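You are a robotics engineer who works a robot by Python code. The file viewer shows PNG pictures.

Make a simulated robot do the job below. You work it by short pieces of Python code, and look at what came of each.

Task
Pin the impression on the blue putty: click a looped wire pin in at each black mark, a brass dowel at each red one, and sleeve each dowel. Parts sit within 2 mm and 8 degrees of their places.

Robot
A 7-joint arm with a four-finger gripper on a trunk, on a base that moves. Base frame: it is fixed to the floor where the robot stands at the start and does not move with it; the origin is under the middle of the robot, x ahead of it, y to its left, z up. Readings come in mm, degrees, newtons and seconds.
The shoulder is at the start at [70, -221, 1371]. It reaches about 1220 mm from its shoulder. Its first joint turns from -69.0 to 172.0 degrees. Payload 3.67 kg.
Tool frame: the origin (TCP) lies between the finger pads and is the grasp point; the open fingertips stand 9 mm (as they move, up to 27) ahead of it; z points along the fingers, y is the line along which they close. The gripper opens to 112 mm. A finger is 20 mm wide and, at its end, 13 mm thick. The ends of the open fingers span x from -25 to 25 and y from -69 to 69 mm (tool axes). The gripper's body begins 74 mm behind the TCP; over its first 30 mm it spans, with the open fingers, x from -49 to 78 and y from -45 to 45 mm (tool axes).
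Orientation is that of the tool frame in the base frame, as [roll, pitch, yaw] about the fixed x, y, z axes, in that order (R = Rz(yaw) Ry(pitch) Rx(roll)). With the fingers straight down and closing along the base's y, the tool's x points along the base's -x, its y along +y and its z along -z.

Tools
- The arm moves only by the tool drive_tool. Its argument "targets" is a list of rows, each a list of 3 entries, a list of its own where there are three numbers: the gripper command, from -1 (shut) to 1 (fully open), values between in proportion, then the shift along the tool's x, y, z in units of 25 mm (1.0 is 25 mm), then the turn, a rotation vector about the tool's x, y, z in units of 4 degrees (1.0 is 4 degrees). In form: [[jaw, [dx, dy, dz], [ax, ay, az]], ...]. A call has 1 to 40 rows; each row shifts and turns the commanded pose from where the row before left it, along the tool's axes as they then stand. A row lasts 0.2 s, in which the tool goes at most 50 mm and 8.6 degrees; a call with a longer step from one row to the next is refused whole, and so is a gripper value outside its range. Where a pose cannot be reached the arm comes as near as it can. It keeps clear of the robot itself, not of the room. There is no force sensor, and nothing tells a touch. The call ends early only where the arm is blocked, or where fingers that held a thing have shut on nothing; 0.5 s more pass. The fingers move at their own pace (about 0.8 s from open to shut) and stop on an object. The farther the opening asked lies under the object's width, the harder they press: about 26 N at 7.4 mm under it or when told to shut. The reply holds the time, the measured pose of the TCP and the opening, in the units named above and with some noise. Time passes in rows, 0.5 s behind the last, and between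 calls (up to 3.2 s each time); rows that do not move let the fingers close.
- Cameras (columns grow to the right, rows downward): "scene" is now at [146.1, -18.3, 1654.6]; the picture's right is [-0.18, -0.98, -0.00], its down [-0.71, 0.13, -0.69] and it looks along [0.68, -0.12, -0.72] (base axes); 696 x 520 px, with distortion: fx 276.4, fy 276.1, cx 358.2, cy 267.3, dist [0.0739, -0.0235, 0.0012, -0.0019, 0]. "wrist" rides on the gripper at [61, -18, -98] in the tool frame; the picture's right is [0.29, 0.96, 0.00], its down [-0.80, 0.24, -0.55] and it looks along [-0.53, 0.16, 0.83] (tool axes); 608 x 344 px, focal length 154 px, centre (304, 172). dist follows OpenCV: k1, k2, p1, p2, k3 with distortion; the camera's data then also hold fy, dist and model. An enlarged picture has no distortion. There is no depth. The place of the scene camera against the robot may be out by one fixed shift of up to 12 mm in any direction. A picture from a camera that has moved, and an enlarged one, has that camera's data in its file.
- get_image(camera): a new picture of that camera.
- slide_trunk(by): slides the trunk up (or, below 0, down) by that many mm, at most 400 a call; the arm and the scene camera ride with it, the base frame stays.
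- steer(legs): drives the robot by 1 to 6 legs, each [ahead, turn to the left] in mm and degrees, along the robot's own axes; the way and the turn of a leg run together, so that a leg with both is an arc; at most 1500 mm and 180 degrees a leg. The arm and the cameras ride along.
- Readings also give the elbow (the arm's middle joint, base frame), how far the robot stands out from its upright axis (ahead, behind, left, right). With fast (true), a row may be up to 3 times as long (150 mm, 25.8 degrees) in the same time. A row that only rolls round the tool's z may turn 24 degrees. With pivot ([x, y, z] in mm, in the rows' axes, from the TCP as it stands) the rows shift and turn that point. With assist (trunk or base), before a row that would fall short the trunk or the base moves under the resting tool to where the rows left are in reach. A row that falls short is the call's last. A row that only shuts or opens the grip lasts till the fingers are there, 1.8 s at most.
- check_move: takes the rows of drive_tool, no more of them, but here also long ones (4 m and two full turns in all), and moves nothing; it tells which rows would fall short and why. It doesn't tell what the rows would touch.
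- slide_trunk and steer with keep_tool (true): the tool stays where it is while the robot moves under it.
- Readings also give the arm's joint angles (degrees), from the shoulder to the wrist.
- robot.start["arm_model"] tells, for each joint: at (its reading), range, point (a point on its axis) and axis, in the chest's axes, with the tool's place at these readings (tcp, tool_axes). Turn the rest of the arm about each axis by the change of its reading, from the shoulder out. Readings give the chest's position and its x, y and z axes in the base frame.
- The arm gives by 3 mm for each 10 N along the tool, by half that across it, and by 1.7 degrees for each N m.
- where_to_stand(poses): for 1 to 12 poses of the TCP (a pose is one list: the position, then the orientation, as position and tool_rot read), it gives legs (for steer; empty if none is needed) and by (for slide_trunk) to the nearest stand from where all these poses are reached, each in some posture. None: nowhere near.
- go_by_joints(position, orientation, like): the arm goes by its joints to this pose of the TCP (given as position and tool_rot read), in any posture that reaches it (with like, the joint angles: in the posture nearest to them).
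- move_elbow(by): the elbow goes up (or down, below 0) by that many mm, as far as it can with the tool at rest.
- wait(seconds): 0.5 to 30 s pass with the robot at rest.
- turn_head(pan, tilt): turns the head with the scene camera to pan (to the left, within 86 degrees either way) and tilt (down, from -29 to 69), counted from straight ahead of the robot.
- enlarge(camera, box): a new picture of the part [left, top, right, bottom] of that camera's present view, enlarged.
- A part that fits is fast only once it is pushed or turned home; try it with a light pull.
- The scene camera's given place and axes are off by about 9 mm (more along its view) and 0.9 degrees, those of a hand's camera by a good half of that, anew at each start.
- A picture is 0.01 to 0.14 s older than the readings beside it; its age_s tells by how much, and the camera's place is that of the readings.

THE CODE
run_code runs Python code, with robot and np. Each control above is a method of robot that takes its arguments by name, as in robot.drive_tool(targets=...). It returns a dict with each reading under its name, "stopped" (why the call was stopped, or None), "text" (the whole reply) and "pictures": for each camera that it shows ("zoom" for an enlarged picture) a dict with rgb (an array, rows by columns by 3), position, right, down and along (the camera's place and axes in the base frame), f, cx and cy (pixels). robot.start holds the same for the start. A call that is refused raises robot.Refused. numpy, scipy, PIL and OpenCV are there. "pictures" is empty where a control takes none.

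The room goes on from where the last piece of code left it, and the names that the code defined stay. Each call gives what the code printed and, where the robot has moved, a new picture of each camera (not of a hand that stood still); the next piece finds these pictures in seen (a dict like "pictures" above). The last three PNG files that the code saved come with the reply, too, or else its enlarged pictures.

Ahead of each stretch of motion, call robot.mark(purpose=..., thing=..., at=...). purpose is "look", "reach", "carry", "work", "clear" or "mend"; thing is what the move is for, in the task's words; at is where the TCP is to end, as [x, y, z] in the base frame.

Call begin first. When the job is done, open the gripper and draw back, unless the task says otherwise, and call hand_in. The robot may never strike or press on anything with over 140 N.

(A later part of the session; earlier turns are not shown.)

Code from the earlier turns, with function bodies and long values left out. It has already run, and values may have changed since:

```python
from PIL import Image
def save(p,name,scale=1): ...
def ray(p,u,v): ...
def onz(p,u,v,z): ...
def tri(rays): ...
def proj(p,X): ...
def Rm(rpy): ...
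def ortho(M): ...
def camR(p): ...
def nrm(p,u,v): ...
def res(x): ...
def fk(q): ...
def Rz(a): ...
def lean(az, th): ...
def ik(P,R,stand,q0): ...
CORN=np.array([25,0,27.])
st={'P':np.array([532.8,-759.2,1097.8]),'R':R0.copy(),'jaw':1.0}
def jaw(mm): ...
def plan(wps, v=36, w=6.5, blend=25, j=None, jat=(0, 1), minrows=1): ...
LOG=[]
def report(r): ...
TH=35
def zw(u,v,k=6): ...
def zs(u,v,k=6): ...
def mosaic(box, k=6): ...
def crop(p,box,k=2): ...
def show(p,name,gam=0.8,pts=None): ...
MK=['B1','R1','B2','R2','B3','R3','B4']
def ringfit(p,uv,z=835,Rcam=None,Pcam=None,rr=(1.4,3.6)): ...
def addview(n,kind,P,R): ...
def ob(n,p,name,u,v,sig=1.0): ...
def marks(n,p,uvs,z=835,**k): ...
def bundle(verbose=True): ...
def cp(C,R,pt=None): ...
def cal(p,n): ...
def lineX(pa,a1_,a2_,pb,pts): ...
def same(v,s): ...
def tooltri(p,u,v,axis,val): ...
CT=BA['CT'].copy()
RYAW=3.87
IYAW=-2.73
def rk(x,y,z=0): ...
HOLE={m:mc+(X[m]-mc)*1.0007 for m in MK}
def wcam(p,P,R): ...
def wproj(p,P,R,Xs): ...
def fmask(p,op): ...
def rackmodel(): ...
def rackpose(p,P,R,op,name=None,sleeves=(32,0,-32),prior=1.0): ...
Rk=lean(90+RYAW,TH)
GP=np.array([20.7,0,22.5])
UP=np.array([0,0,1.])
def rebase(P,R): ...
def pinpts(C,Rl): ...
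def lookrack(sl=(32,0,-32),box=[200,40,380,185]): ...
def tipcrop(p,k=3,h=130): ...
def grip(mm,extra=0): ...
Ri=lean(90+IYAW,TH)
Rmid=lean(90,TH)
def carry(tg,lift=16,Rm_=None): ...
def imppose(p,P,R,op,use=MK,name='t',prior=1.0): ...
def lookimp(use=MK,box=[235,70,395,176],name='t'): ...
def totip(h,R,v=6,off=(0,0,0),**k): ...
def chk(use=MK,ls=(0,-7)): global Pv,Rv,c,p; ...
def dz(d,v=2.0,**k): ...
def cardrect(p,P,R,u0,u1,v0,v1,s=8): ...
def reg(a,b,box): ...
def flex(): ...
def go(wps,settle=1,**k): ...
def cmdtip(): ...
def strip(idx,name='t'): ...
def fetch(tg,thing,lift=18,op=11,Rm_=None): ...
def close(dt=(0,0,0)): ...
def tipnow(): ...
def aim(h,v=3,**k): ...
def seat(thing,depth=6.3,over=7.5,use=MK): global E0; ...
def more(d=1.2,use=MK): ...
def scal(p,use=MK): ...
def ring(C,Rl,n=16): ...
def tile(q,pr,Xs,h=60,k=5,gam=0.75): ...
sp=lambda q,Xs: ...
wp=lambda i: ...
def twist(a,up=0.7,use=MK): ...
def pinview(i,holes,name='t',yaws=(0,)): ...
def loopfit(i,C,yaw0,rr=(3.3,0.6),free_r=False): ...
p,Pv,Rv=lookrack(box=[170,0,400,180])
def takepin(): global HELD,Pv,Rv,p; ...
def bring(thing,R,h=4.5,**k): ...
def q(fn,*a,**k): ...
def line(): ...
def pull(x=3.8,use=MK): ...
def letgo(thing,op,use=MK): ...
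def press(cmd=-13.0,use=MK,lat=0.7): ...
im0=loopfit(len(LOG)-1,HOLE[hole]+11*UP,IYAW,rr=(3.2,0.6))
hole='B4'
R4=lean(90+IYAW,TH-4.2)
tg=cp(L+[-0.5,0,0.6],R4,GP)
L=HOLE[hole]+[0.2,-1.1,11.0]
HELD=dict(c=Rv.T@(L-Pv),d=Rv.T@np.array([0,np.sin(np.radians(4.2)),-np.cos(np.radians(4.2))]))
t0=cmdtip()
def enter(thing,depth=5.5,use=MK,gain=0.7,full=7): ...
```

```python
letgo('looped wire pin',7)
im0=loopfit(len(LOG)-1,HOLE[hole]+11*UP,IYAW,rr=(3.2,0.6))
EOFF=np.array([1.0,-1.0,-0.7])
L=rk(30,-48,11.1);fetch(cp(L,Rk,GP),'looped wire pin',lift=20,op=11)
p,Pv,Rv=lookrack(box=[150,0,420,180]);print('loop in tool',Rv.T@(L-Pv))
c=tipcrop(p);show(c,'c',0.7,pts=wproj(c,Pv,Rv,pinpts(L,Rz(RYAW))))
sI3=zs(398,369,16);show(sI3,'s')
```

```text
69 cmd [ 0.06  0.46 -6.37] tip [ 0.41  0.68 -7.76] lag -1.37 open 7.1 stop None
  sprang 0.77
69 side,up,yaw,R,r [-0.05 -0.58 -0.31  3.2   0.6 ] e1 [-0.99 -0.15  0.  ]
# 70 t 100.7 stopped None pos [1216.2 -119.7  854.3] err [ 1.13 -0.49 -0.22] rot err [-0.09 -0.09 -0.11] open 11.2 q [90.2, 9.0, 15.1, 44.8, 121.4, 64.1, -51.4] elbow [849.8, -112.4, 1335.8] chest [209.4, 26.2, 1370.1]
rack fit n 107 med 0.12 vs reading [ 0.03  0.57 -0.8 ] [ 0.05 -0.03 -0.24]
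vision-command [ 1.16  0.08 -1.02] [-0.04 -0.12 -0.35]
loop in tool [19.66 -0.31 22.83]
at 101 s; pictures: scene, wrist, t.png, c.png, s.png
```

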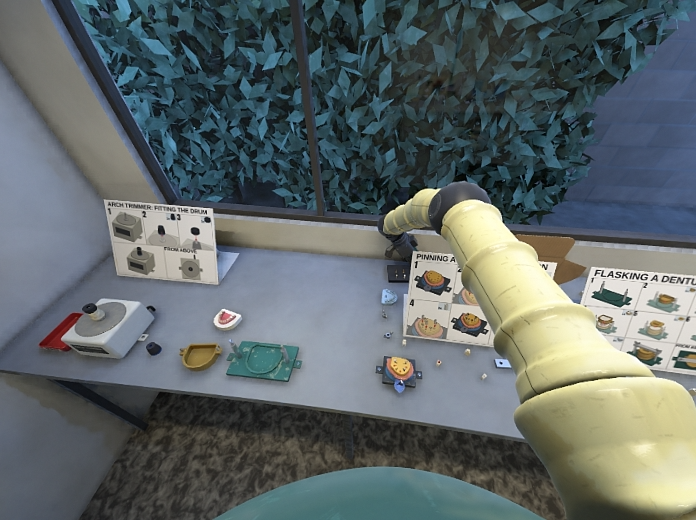

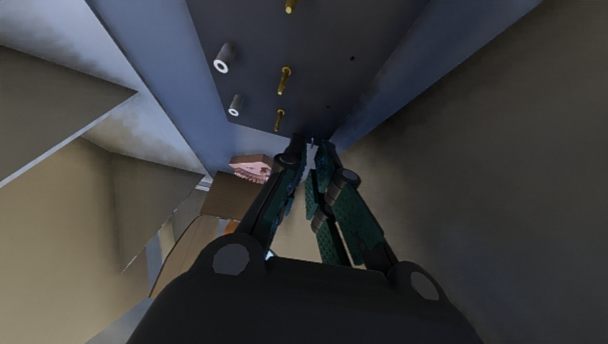

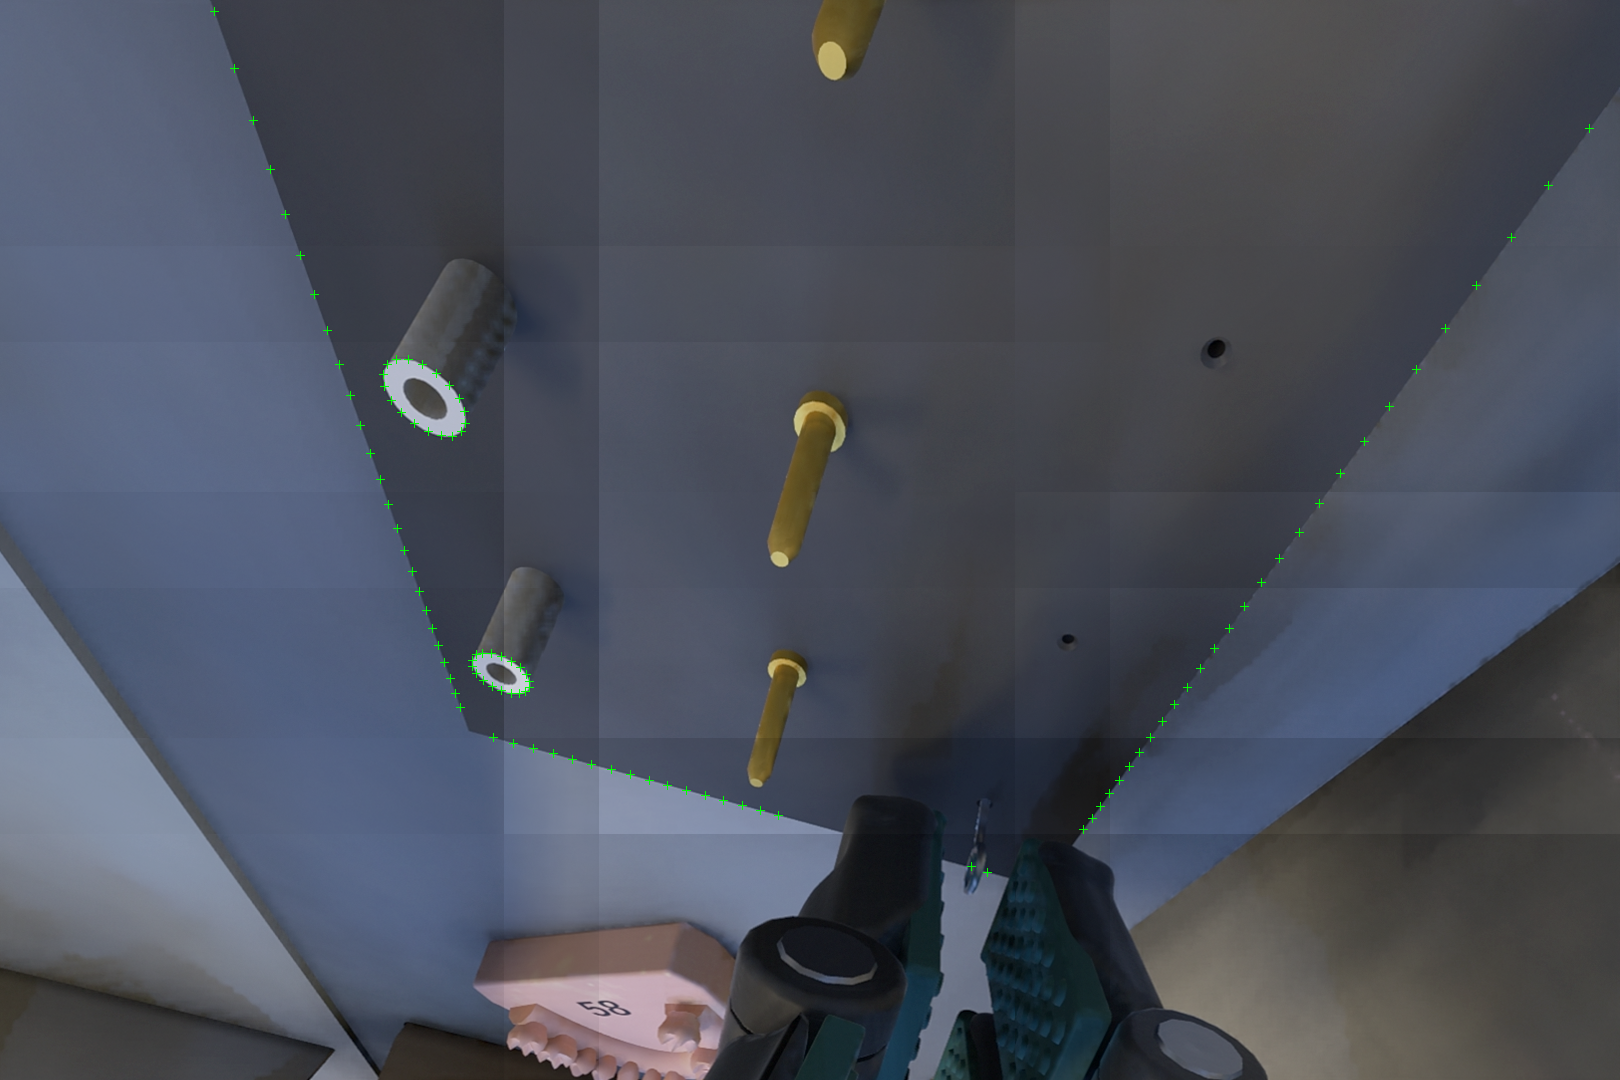

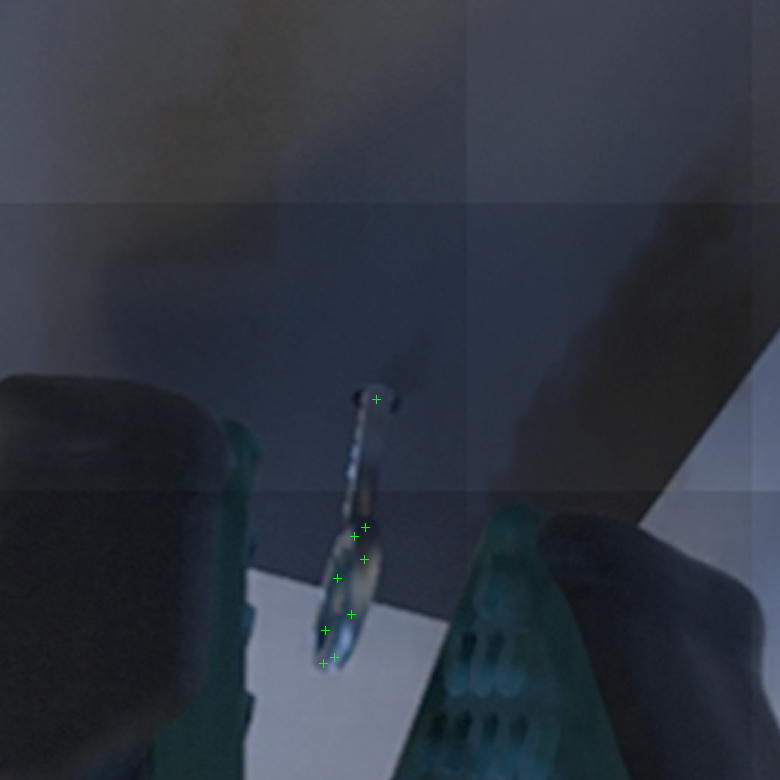

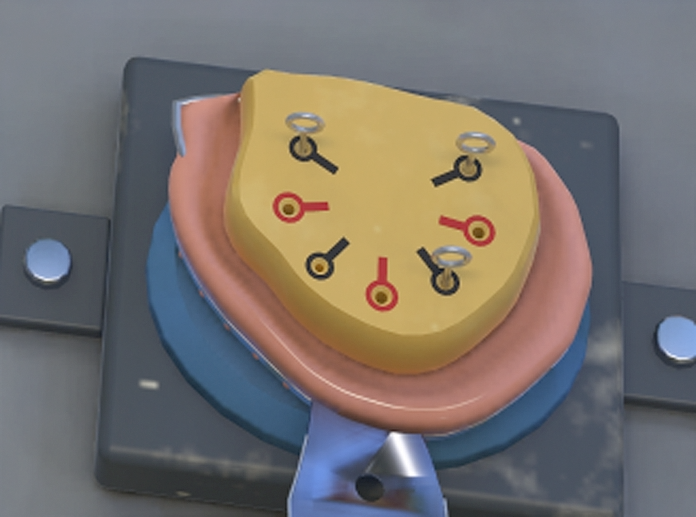

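```python
def carry(tg,lift=16,Rm_=None,Rm0=None):
    P,R=st['P'].copy(),st['R'].copy();C=P+R@CORN
    r1=[[st['jaw'],(R.T@UP*d/25).tolist(),[0,0,0]] for d in(2.5,5.5,lift-8)]
    rebase(P+lift*UP,R);Ct=tg[0]+tg[1]@CORN
    w=[cp((C[0],C[1]+3,max(858,C[2]+40)),R)]
    if C[1]<-45: w.append(cp((max(C[0]-25,1150),-15,885),R))
    w+=[cp((1085,15,895),Rmid if Rm0 is None else Rm0),cp((880,15,910),Rmid if Rm_ is None else Rm_),cp((Ct[0]+6,Ct[1]+3,Ct[2]+32),tg[1]),(tg[0]+14*UP,tg[1])]
    r2,P2,R2,path=plan(w,v=42,blend=24)
    r3=[[r2[-1][0],(R2.T@UP*d/25).tolist(),[0,0,0]] for d in(-6.5,-4,-2.5,-1,0,0)]
    r=robot.drive_tool(targets=r1+r2+r3);rebase(*tg);report(r)
    if r['stopped']: print(r['text'])
def bring(thing,R,h=3.0,**k):
    tg=cp(HOLE[hole]+h*UP+[0.0,0.2,0],R,HELD['tip'])
    robot.mark(purpose='carry',thing=thing,at=tg[0].tolist());carry(tg,**k)
takepin();hole='B2'
if 0.5<LOG[-1]['op']<2.5:
    bring('looped wire pin',Ri);chk()
```

```text
# 71 t 101.5 stopped None pos [1214.5 -119.8  854.1] err [-0.27 -0.57 -0.42] rot err [-0.09 -0.09 -0.11] open 1.2 q [90.3, 9.0, 15.1, 45.1, 121.4, 64.0, -51.3] elbow [849.9, -110.7, 1336.8] chest [209.5, 26.1, 1370.1]
rack fit n 105 med 0.16 vs reading [ 1.07  1.26 -0.04] [ 0.08 -0.03 -0.23]
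vision-command [ 0.8   0.68 -0.47] [-0.02 -0.12 -0.34]
loop in tool [19.46  0.32 23.65]
# 72 t 106.8 stopped None pos [742.4 -34.6 899.1] err [ 0.44 -1.69 -0.41] rot err [-0.11 -0.24  0.  ] open 1.2 q [115.5, -9.1, 12.5, 119.2, 112.1, 40.1, 11.3] elbow [768.2, 37.4, 1556.5] chest [209.1, 26.4, 1370.0]
imp fit n 315 med 0.11 vs reading [-0.75  1.53  0.18] [0.01 0.12 0.03] rad [2.67 1.68 3.02 2.03]
vision-command [-0.31 -0.16 -0.22] [-0.1  -0.12  0.03]
tip rel hole [-0.2  -0.05  2.77] tilt [ 0.01 -0.07]
at 107 s; pictures: scene, wrist, t.png, c.png
```

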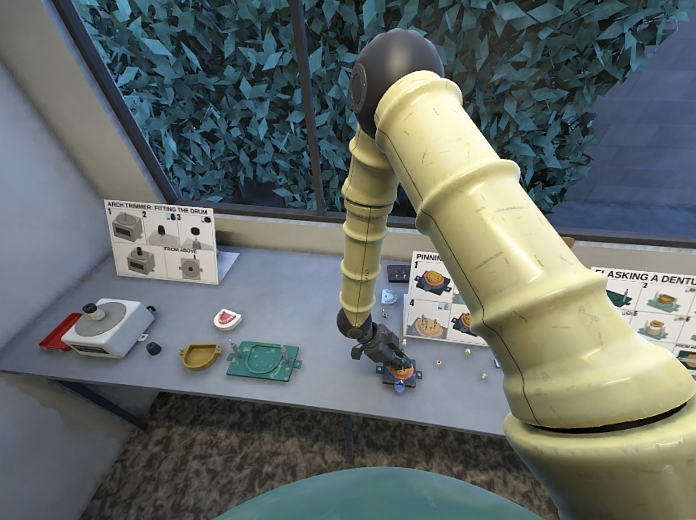

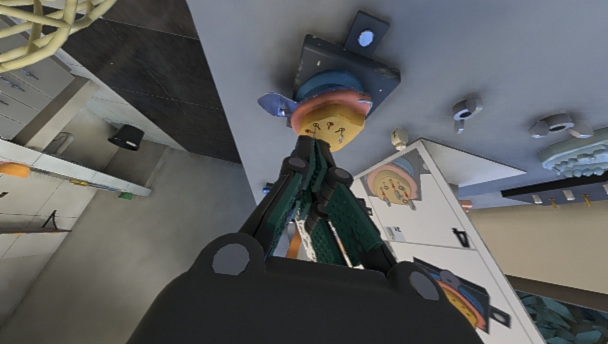

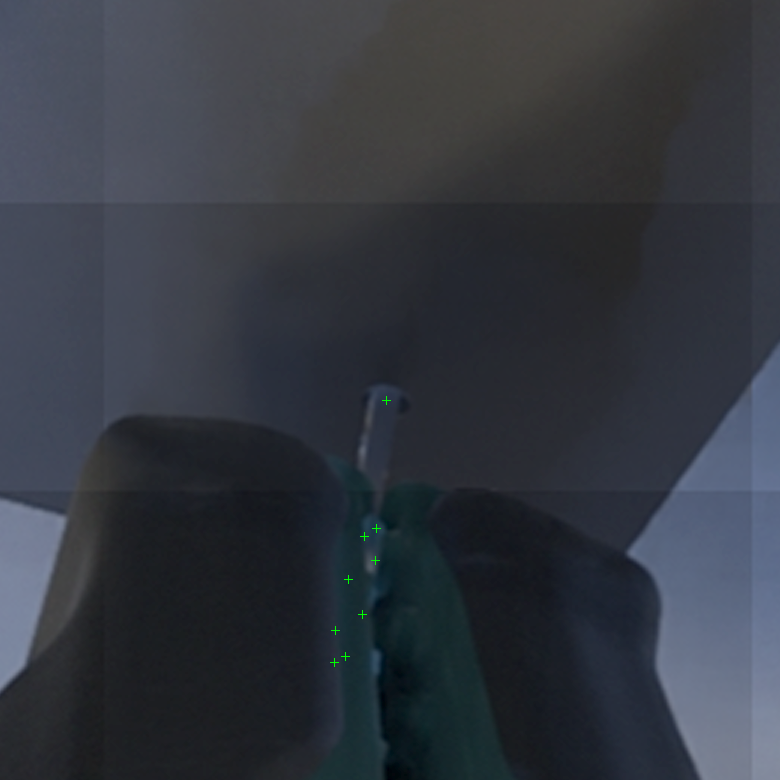

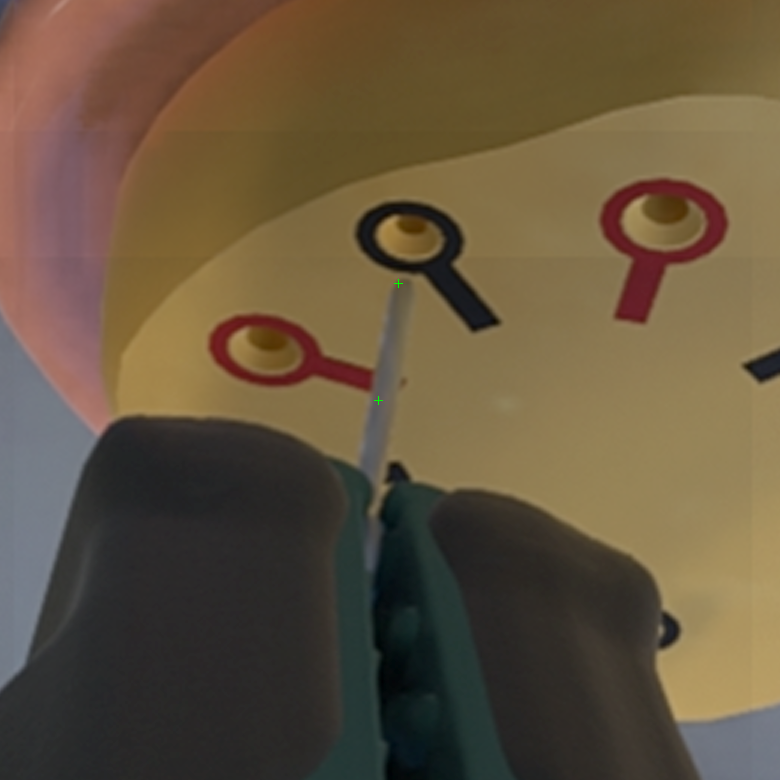

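```python
HELD['tip'][1]+=0.2
if enter('looped wire pin'):
    press();pull(2.8)
strip(range(len(LOG)-4,len(LOG)))
```

```text
73 cmd [ 0.2   0.23 -5.5 ] tip [ 0.1  -0.23 -5.4 ] lag 0.1 open 1.2 stop None
74 cmd [  0.11  -0.33 -13.  ] tip [-0.11 -0.08 -8.79] lag 4.21 open 1.2 stop None
75 cmd [ 0.14  0.37 -5.99] tip [ 0.29 -0.01 -7.61] lag -1.61 open 1.2 stop None
  rose 1.18
at 111 s; pictures: scene, wrist, c.png, t.png
```

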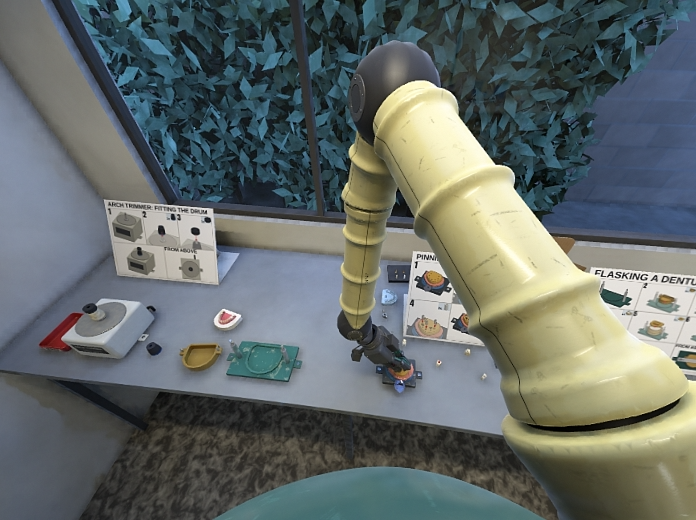

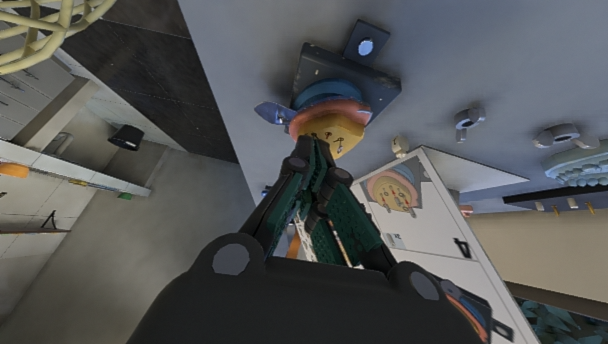

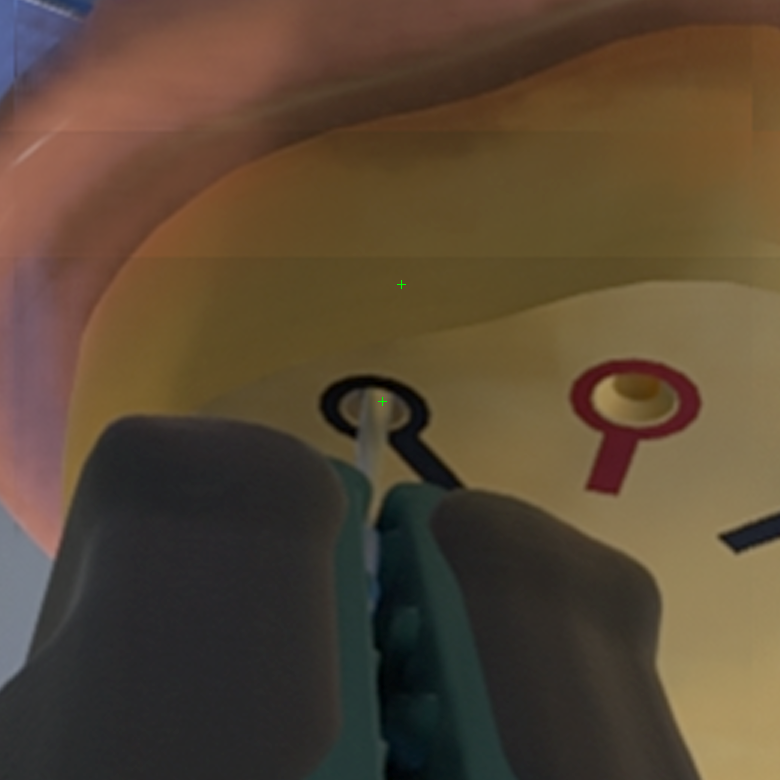

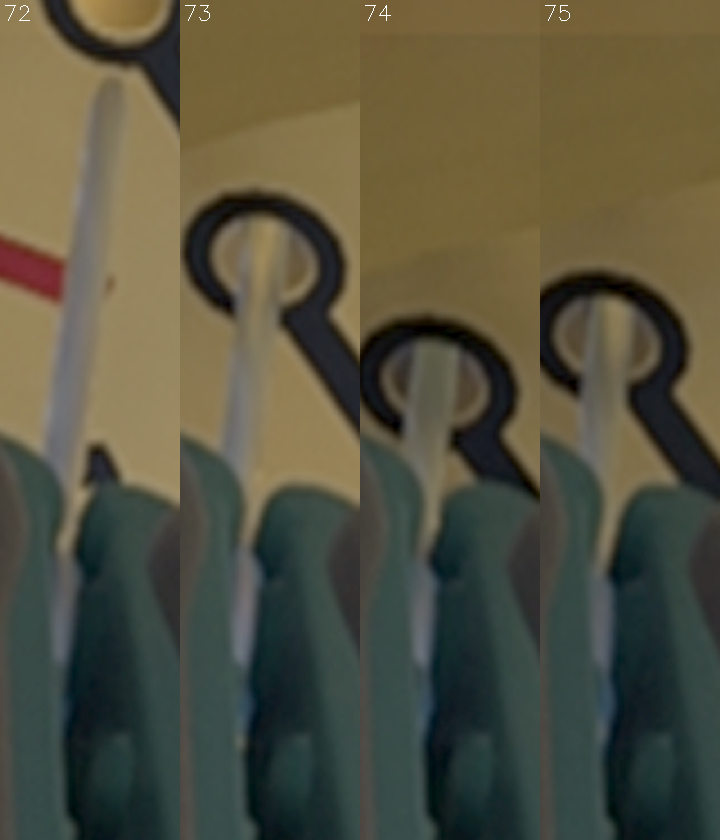

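```python
letgo('looped wire pin',7)
Image.fromarray(loopfit(len(LOG)-1,HOLE[hole]+11*UP,IYAW,rr=(3.2,0.6))).save('t.png')
l=LOG[70];pp=wcam(l['p'],l['Pv'],l['Rv'])
def hgt(pp,base,u,v):
    o,d=ray(pp,u,v);Xp,_=tri([(o,d),(base,UP)]);return Xp-base,_
for nm,b,uv in [('D2 top',rk(0,0),(779.5,559)),('D2 collar top',rk(0,0),(819.5,428)),('D3 top',rk(0,-32),(756,783)),('D1 top',rk(0,32),(832,60)),('S2 top',rk(-30,0),(425,398))]: print(nm,hgt(pp,b,*uv))
def circ(C,r,n=16): a=np.radians(np.arange(0,360,360/n));return C+r*np.c_[np.cos(a),np.sin(a),0*a]
Xs=np.vstack([circ(rk(0,0,0),2.1),circ(rk(0,0,1.5),2.1),circ(rk(0,0,16),1.3),circ(rk(0,0,18),0.7)]);Ys=np.vstack([circ(rk(-30,0,13),3),circ(rk(-30,0,13),1.5),circ(rk(-30,0,0),3)])
Image.fromarray(np.hstack([tile(l['p'],wp(70),Xs,100,3),tile(l['p'],wp(70),Ys,100,3)])).save('u.png')
```

```text
76 cmd [ 0.14  0.37 -5.99] tip [ 1.02 -0.32 -6.25] lag -0.26 open 7.2 stop None
  sprang 1.36
76 side,up,yaw,R,r [-0.13  0.18 -1.39  3.2   0.6 ] e1 [-0.99 -0.15  0.  ]
D2 top (array([-0.01,  0.  , 17.91]), [np.float64(0.009151903633916384), np.float64(0.009151903633940667)])
D2 collar top (array([ 0.01, -0.  ,  1.56]), [np.float64(0.009739399621538898), np.float64(0.009739399621512542)])
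D3 top (array([ 0.01, -0.  , 17.99]), [np.float64(0.009403677687588966), np.float64(0.009403677687251808)])
D1 top (array([-0.02,  0.  , 17.89]), [np.float64(0.020537495232941173), np.float64(0.020537495233192704)])
S2 top (array([-0.01,  0.01, 12.95]), [np.float64(0.013413059052566964), np.float64(0.013413059052554651)])
at 112 s; pictures: scene, wrist, c.png, t.png, u.png
```

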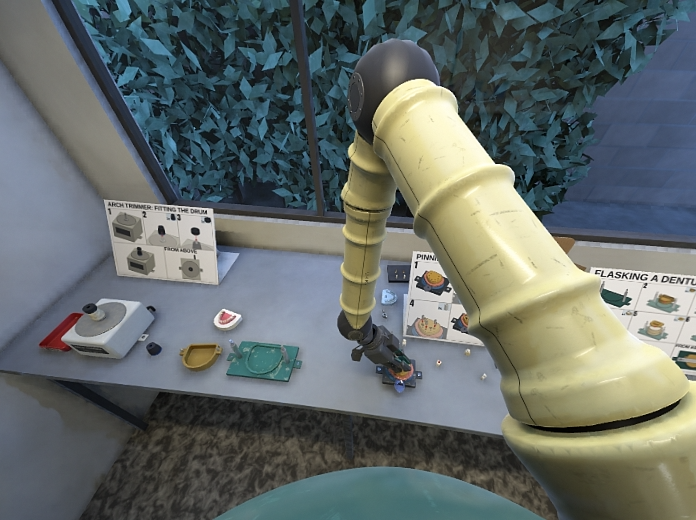

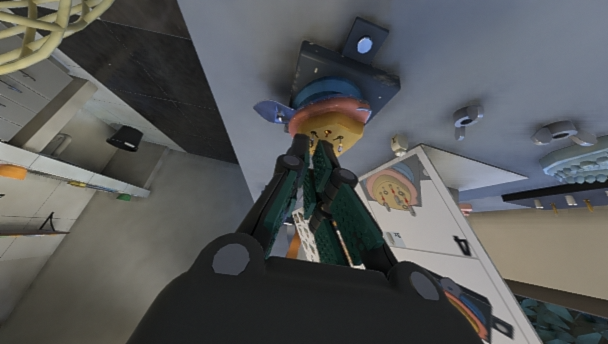

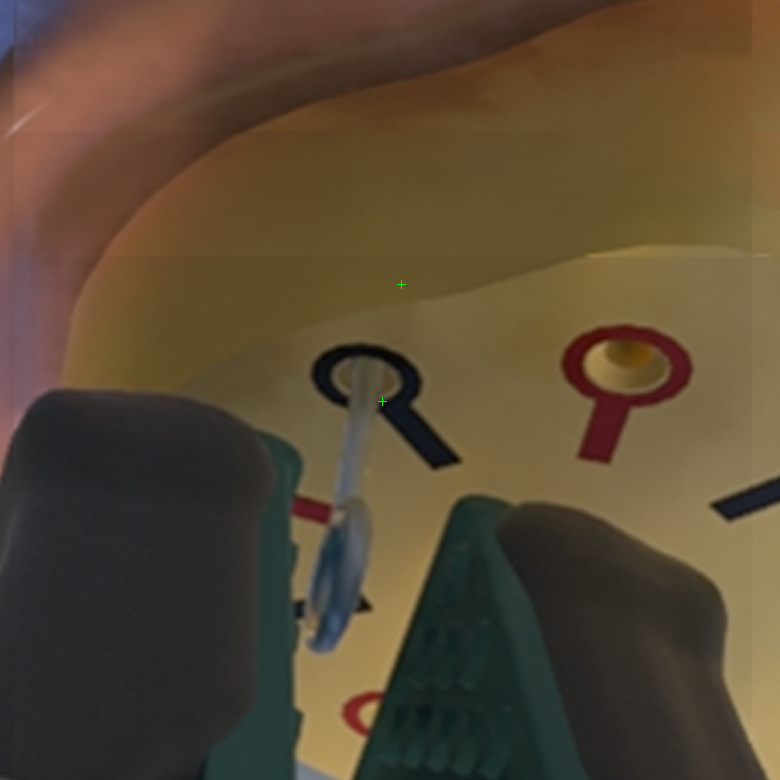

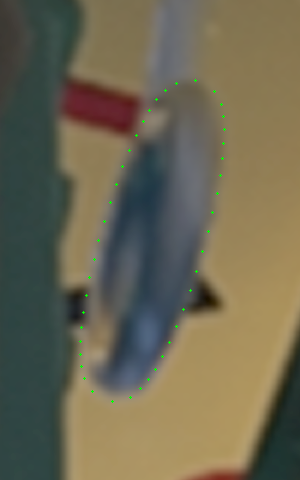

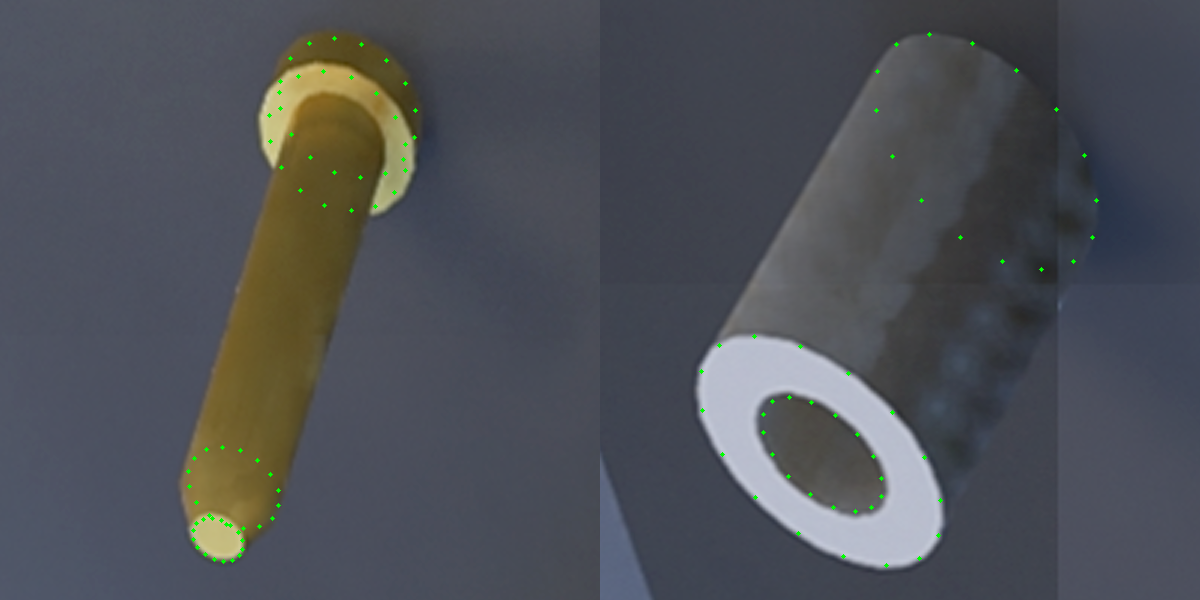

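```python
robot.mark(purpose='work',thing='looped wire pin',at=(st['P']-2*UP).tolist())
Lc=HOLE[hole]+11.2*UP;e=Rv.T@(Lc-Pv);print(e)
q(close,(0,0.6*e[1],0));q(chk)
HELD=dict(c=Rv.T@(Lc-Pv),d=Rv.T@(-UP));HELD['c'][1]=-0.07;HELD['tip']=HELD['c']+18*HELD['d'];line()
press();pull(2.0);letgo('looped wire pin',7)
Image.fromarray(loopfit(len(LOG)-1,HOLE[hole]+11*UP,IYAW,rr=(3.2,0.6))).save('u.png');strip(range(len(LOG)-5,len(LOG)))
```

```text
[20.05 -0.88 23.91]
77 cmd [-0.59  0.81 -6.43] tip [-0.17  0.01 -6.8 ] lag -0.38 open 1.1 stop None
78 cmd [ -0.52   0.11 -13.  ] tip [-0.27  0.04 -8.57] lag 4.42 open 1.1 stop None
79 cmd [-0.49  0.8  -6.57] tip [-0.48 -0.03 -8.13] lag -1.56 open 1.1 stop None
  rose 0.44
80 cmd [-0.49  0.8  -6.57] tip [-0.47 -0.01 -8.22] lag -1.63 open 7.4 stop None
  sprang -0.09
80 side,up,yaw,R,r [ 0.14 -0.66  0.4   3.2   0.6 ] e1 [-0.99 -0.16  0.  ]
at 116 s; pictures: scene, wrist, c.png, u.png, t.png
```

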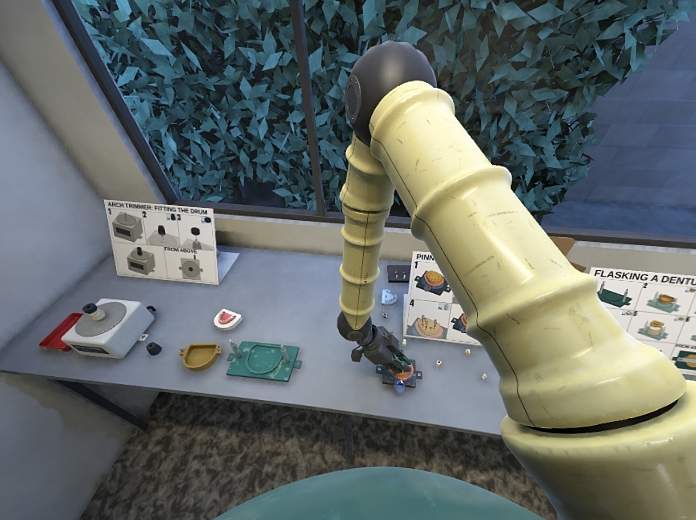

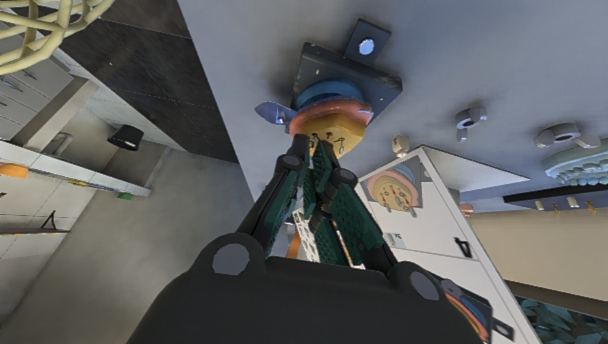

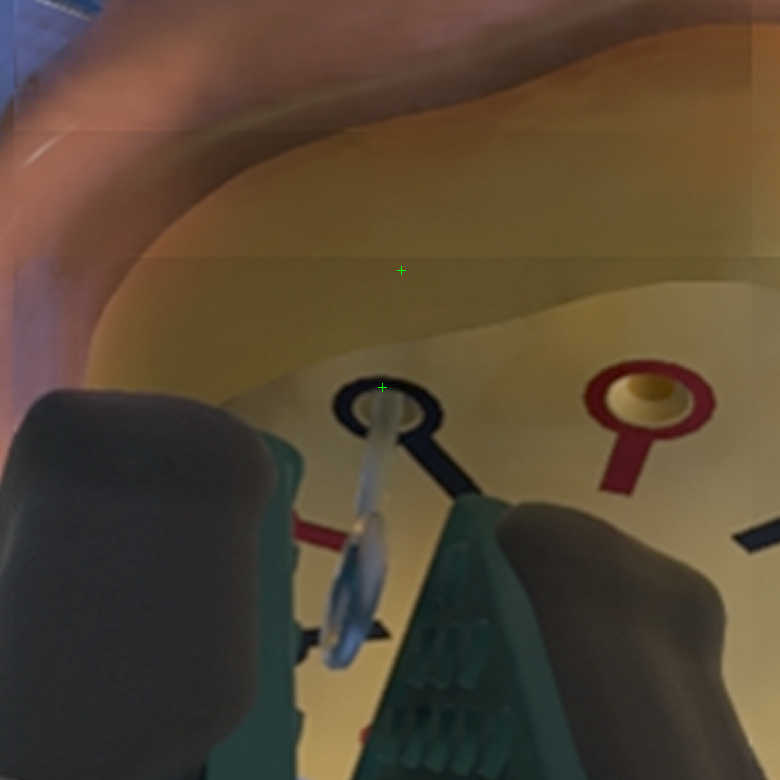

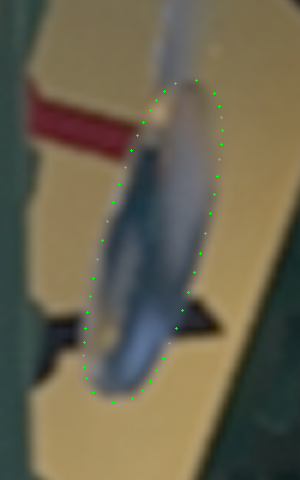

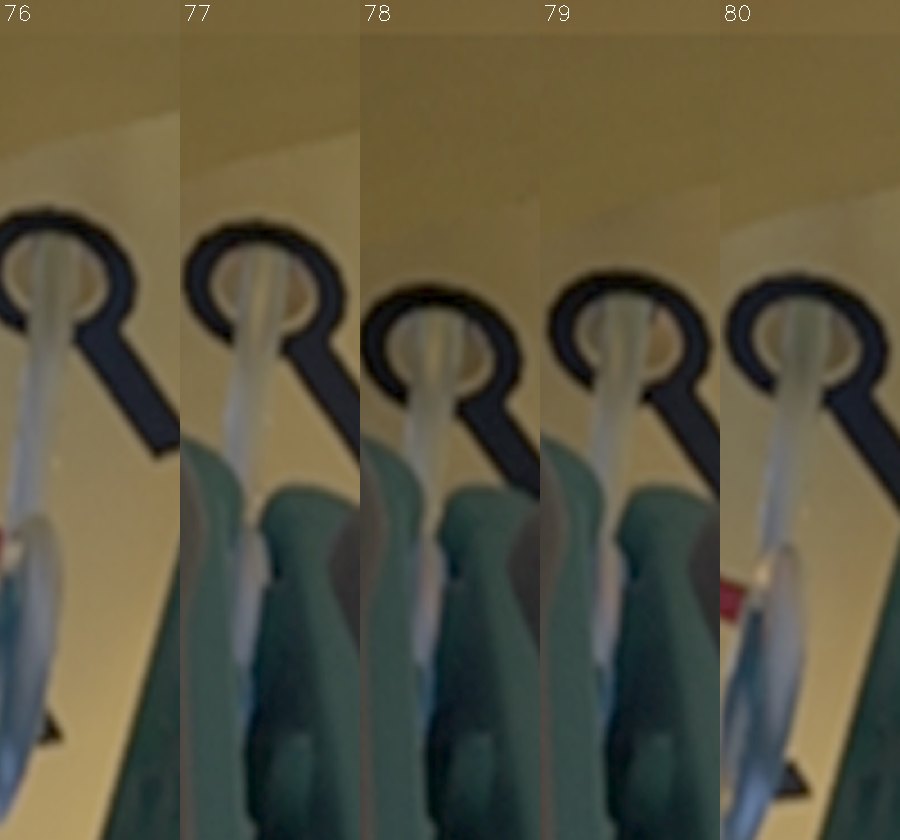

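```python
def obst(skip):
    pts=[];rad=[]
    for m in MK:
        if m==skip: continue
        if m[0]=='B':
            for a in np.radians(np.arange(0,360,10)): pts.append(HOLE[m]+Rz(IYAW)@np.array([0,3.2*np.cos(a),10.3+3.2*np.sin(a)]));rad.append(0.6)
            for z in np.arange(0,7,0.7): pts.append(HOLE[m]+z*UP);rad.append(0.6)
        else:
            for z in np.arange(0,17,0.7): pts.append(HOLE[m]+z*UP);rad.append(1.4)
            for z in np.arange(1.5,14.6,1):
                for x in circ(HOLE[m]+z*UP,3): pts.append(x);rad.append(0.)
    return np.array(pts),np.array(rad)
def grippt(hc,th=TH,lat=1.0):
    t=np.radians(th);return CORN+hc*np.array([np.sin(t),0,np.cos(t)])-lat*np.array([np.cos(t),0,-np.sin(t)])
def clear(m,az,hc,w,th=TH,lat=1.0):
    R=lean(az,th);P=HOLE[m]-R@grippt(hc,th,lat);pts,rad=obst(m);Q=(pts-P)@R;best=1e9
    for x0,x1 in((5,25),(-25,-5)):
        dx=np.maximum(0,np.maximum(x0-Q[:,0],Q[:,0]-x1));dzz=np.maximum(0,Q[:,2]-27);dy=np.maximum(0,np.abs(Q[:,1])-(w/2+13+0.25*np.clip(27-Q[:,2],0,35)))
        best=min(best,(np.sqrt(dx**2+dy**2+dzz**2)-rad).min())
    cam=P+8*UP+R@CT;d=cam-HOLE[m];d/=np.linalg.norm(d);v=pts-HOLE[m];vis=(np.linalg.norm(np.cross(v,d),axis=1)-rad)[v@d>0].min()
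    return best,vis
for m,azs in(('R1',range(120,215,10)),('R3',range(120,215,10)),('R2',range(67,120,10))):
    print(m)
    for az in azs: print('  ',az,np.round([clear(m,az,10,8)[0],clear(m,az,8,8)[0],clear(m,az,8.5,11)[0],clear(m,az,8.5,11,40)[0],clear(m,az,10,8)[1]],1))
```

```text
R1
   120 [-0.6 -0.6 -0.6 -0.6 10. ]
   130 [-0.6 -0.6 -0.6 -0.6  8.7]
   140 [-0.  -0.6 -0.6 -0.6  7.1]
   150 [1.7 0.6 0.  0.  5.4]
   160 [ 2.1  1.   0.5 -0.5  3.6]
   170 [4.3 2.6 3.1 2.3 1.6]
   180 [ 4.1  2.5  2.9  4.  -0.3]
   190 [3.7 2.1 2.5 3.6 1. ]
   200 [3.  1.4 1.8 2.8 0.4]
   210 [2.2 0.5 1.  1.9 0.6]
R3
   120 [-0.6 -0.6 -0.6 -0.6  0.9]
   130 [ 0.6 -0.6 -0.6  0.1  0.2]
   140 [1.7 0.1 0.5 1.4 1.2]
   150 [ 2.7  1.   1.4  2.4 -0.6]
   160 [3.4 1.8 2.2 3.3 1.4]
   170 [4.  2.3 2.7 3.9 3.3]
   180 [4.2 2.6 3.  3.4 5.1]
   190 [2.9 1.7 1.9 0.8 6.9]
   200 [ 1.7  0.7 -0.  -0.   8.4]
   210 [ 0.8 -0.3 -0.  -0.5  9.8]
R2
   67 [2.1 0.4 0.6 1.2 1.6]
   77 [2.4 0.8 1.  2.4 3.9]
   87 [3.3 1.6 2.  3.  5.5]
   97 [3.6 2.  2.4 2.6 7. ]
   107 [3.2 2.1 2.4 1.6 8.3]
   117 [ 1.9  0.9 -0.  -0.5  9.4]
at 116 s; pictures: none, as the robot has not moved
```

```python
GD=grippt(10);EOFF=np.array([1.0,-0.5,-0.7])
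def dowpts(B): return np.vstack([circ(B,2.3,8),circ(B+18*UP,0.7,4)])
L=rk(0,32,0);fetch(cp(L,Rk,GD),'brass dowel',lift=20,op=11)
p,Pv,Rv=lookrack(box=[190,5,420,180]);print('base in tool',Rv.T@(L-Pv),GD)
c=tipcrop(p);show(c,'t',0.7,pts=wproj(c,Pv,Rv,dowpts(L)))
sI4=zs(398,369,16);show(sI4,'s')
```

```text
# 81 t 121.0 stopped None pos [1180.7  -43.8  858.5] err [ 0.96 -1.94 -1.08] rot err [-0.11  0.16 -0.28] open 11.1 q [92.6, 4.6, 15.8, 50.1, 121.7, 65.5, -45.4] elbow [844.8, -68.2, 1358.0] chest [208.4, 26.5, 1368.9]
rack fit n 137 med 0.03 vs reading [1.17 1.54 0.04] [ 0.03 -0.06 -0.05]
vision-command [ 2.13 -0.41 -1.03] [-0.08  0.1  -0.33]
base in tool [29.75 -1.07 35.47] [29.92  0.   35.77]
at 121 s; pictures: scene, wrist, t.png, s.png
```

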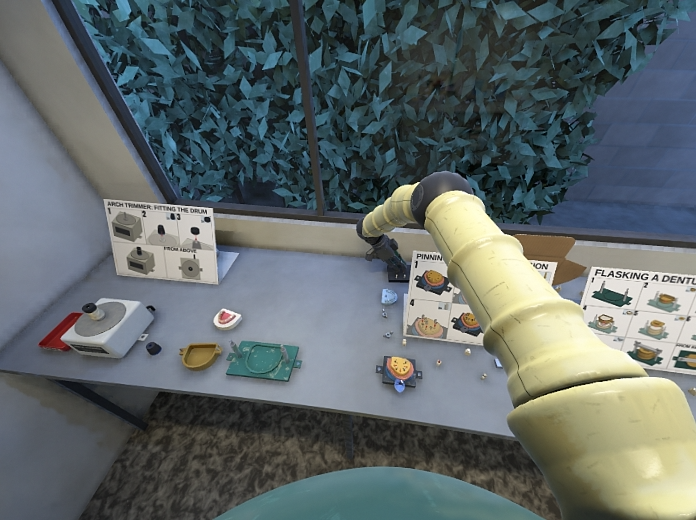

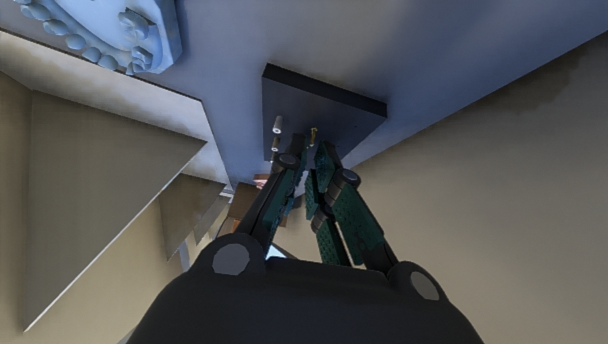

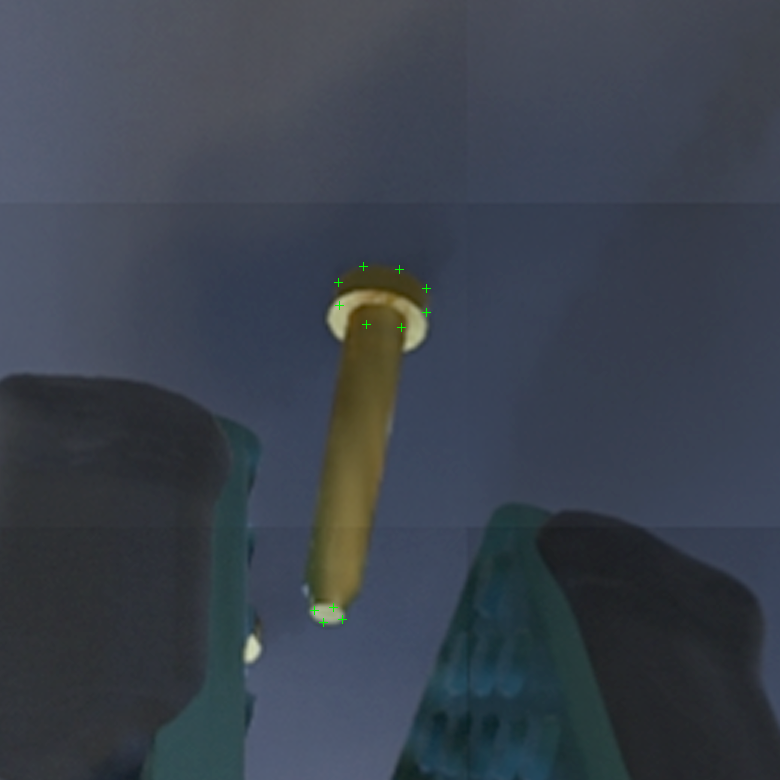

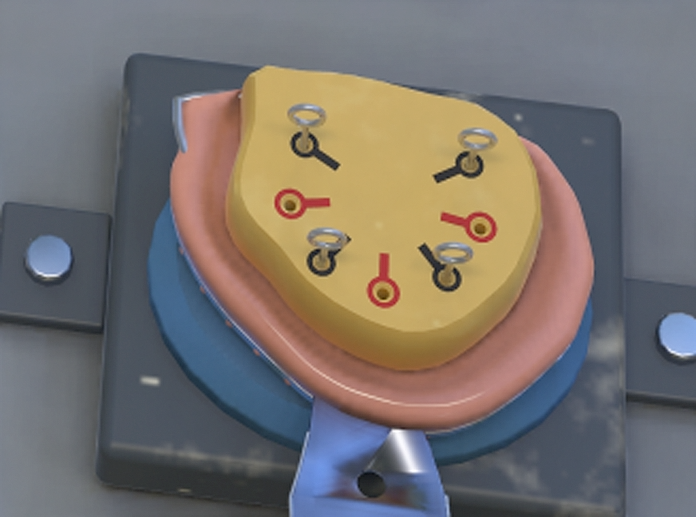

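```python
def take(G,ln,pts,sl=(32,0,-32),box=[190,0,450,180]):
    global p,Pv,Rv,HELD
    e=Rv.T@(L-Pv)-G;close((0,0.85*e[1],0) if np.abs(e[[0,2]]).max()<0.9 else 0.85*e)
    p,Pv,Rv=lookrack(sl=sl,box=box);HELD=dict(c=Rv.T@(L-Pv),d=Rv.T@(-UP));print('base in tool',HELD['c'],G);HELD['c'][1]=-0.03;HELD['d'][1]=0;HELD['tip']=HELD['c']+ln*HELD['d']
    c=tipcrop(p);show(c,'t',0.7,pts=wproj(c,Pv,Rv,pts(L)))
def heldview(name='c',rs=((0,2.3),),gam=0.8):
    u=wproj(p,np.zeros(3),np.eye(3),HELD['c'])[0].round();c_=crop(p,[u[0]-100,u[1]-110,u[0]+100,u[1]+90],4)
    Xs=np.vstack([circ(Pv+Rv@(HELD['c']+l*HELD['d']),r_,8) for l,r_ in rs]+[[Pv+Rv@HELD['tip']]]);show(c_,name,gam,pts=wproj(c_,Pv,Rv,Xs));return c_
take(GD,7,dowpts);hole='R2';RR={'R2':lean(96,TH),'R1':lean(172,TH),'R3':lean(178,TH)}
if 1.5<LOG[-1]['op']<4:
    bring('brass dowel',RR[hole],h=3.5);chk();cc=heldview()
```

```text
# 82 t 121.8 stopped None pos [1178.7  -44.3  859.1] err [-0.13 -2.38 -0.48] rot err [ 0.09  0.09 -0.13] open 2.7 q [92.9, 4.7, 15.8, 50.7, 121.6, 65.3, -45.1] elbow [844.6, -70.8, 1361.9] chest [208.3, 26.6, 1368.9]
rack fit n 165 med 0.05 vs reading [1.57 1.47 0.05] [-0.16 -0.01 -0.21]
vision-command [ 1.44 -0.91 -0.42] [-0.07  0.08 -0.34]
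base in tool [30.48  0.55 35.7 ] [29.92  0.   35.77]
# 83 t 126.7 stopped None pos [739.1 -45.8 903.6] err [ 1.48  0.73 -1.6 ] rot err [ 0.02 -0.16 -0.19] open 2.7 q [116.0, -8.9, 12.4, 122.6, 101.1, 40.0, 14.4] elbow [773.7, 37.0, 1562.5] chest [208.4, 25.4, 1369.9]
imp fit n 498 med 0.12 vs reading [-0.76 -0.58  0.23] [0.17 0.05 0.07] rad [2.67 1.69 3.02 2.03]
vision-command [ 0.72  0.16 -1.37] [ 0.19 -0.11 -0.11]
tip rel hole [0.83 0.53 2.14] tilt [0.1  0.25]
at 127 s; pictures: scene, wrist, t.png, c.png
```

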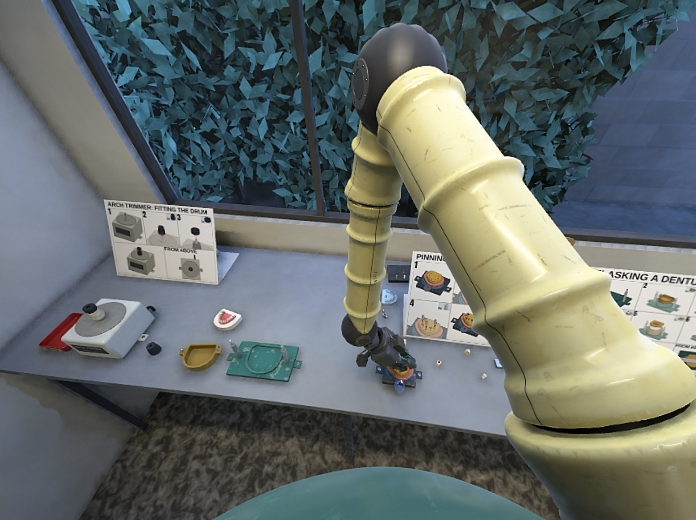

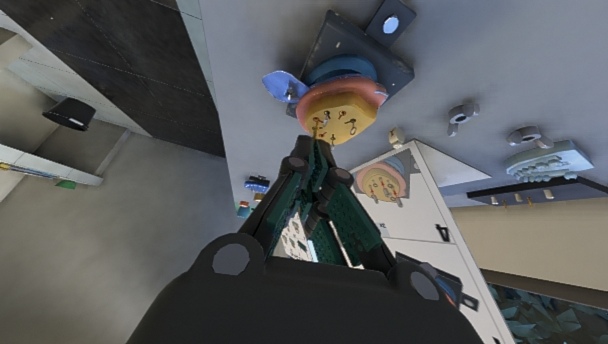

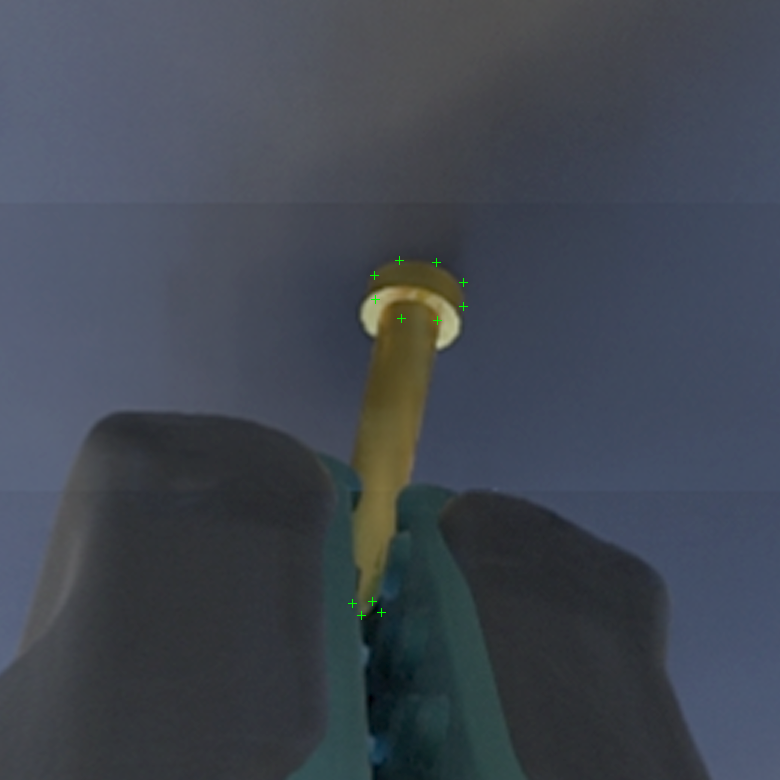

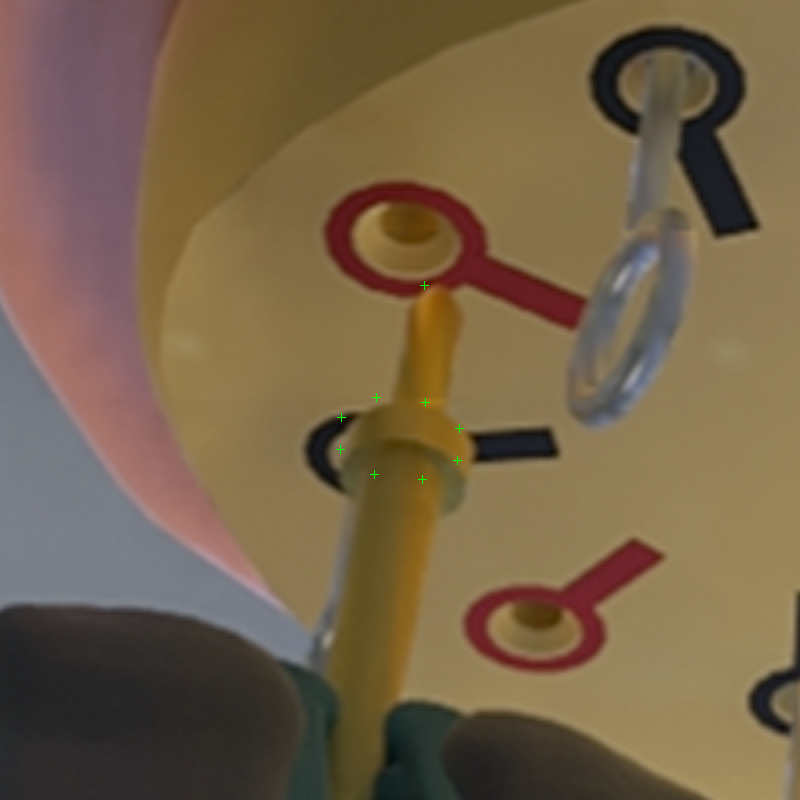

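```python
HELD['c'][1]+=0.45;HELD['tip'][1]+=0.55;HELD['tip']-=0.2*HELD['d']
def nudge(h,gain=0.8,use=MK):
    t=tipnow();d=np.r_[-gain*t[:2],h-t[2]];q(go,[(st['P']+d,st['R'])],v=1.2,settle=2);q(chk,use);line()
nudge(0.5);cc=heldview()
```

```text
84 cmd [-0.56 -0.22  1.86] tip [0.11 0.22 0.55] lag -1.32 open 2.7 stop None
at 128 s; pictures: scene, wrist, c.png
```

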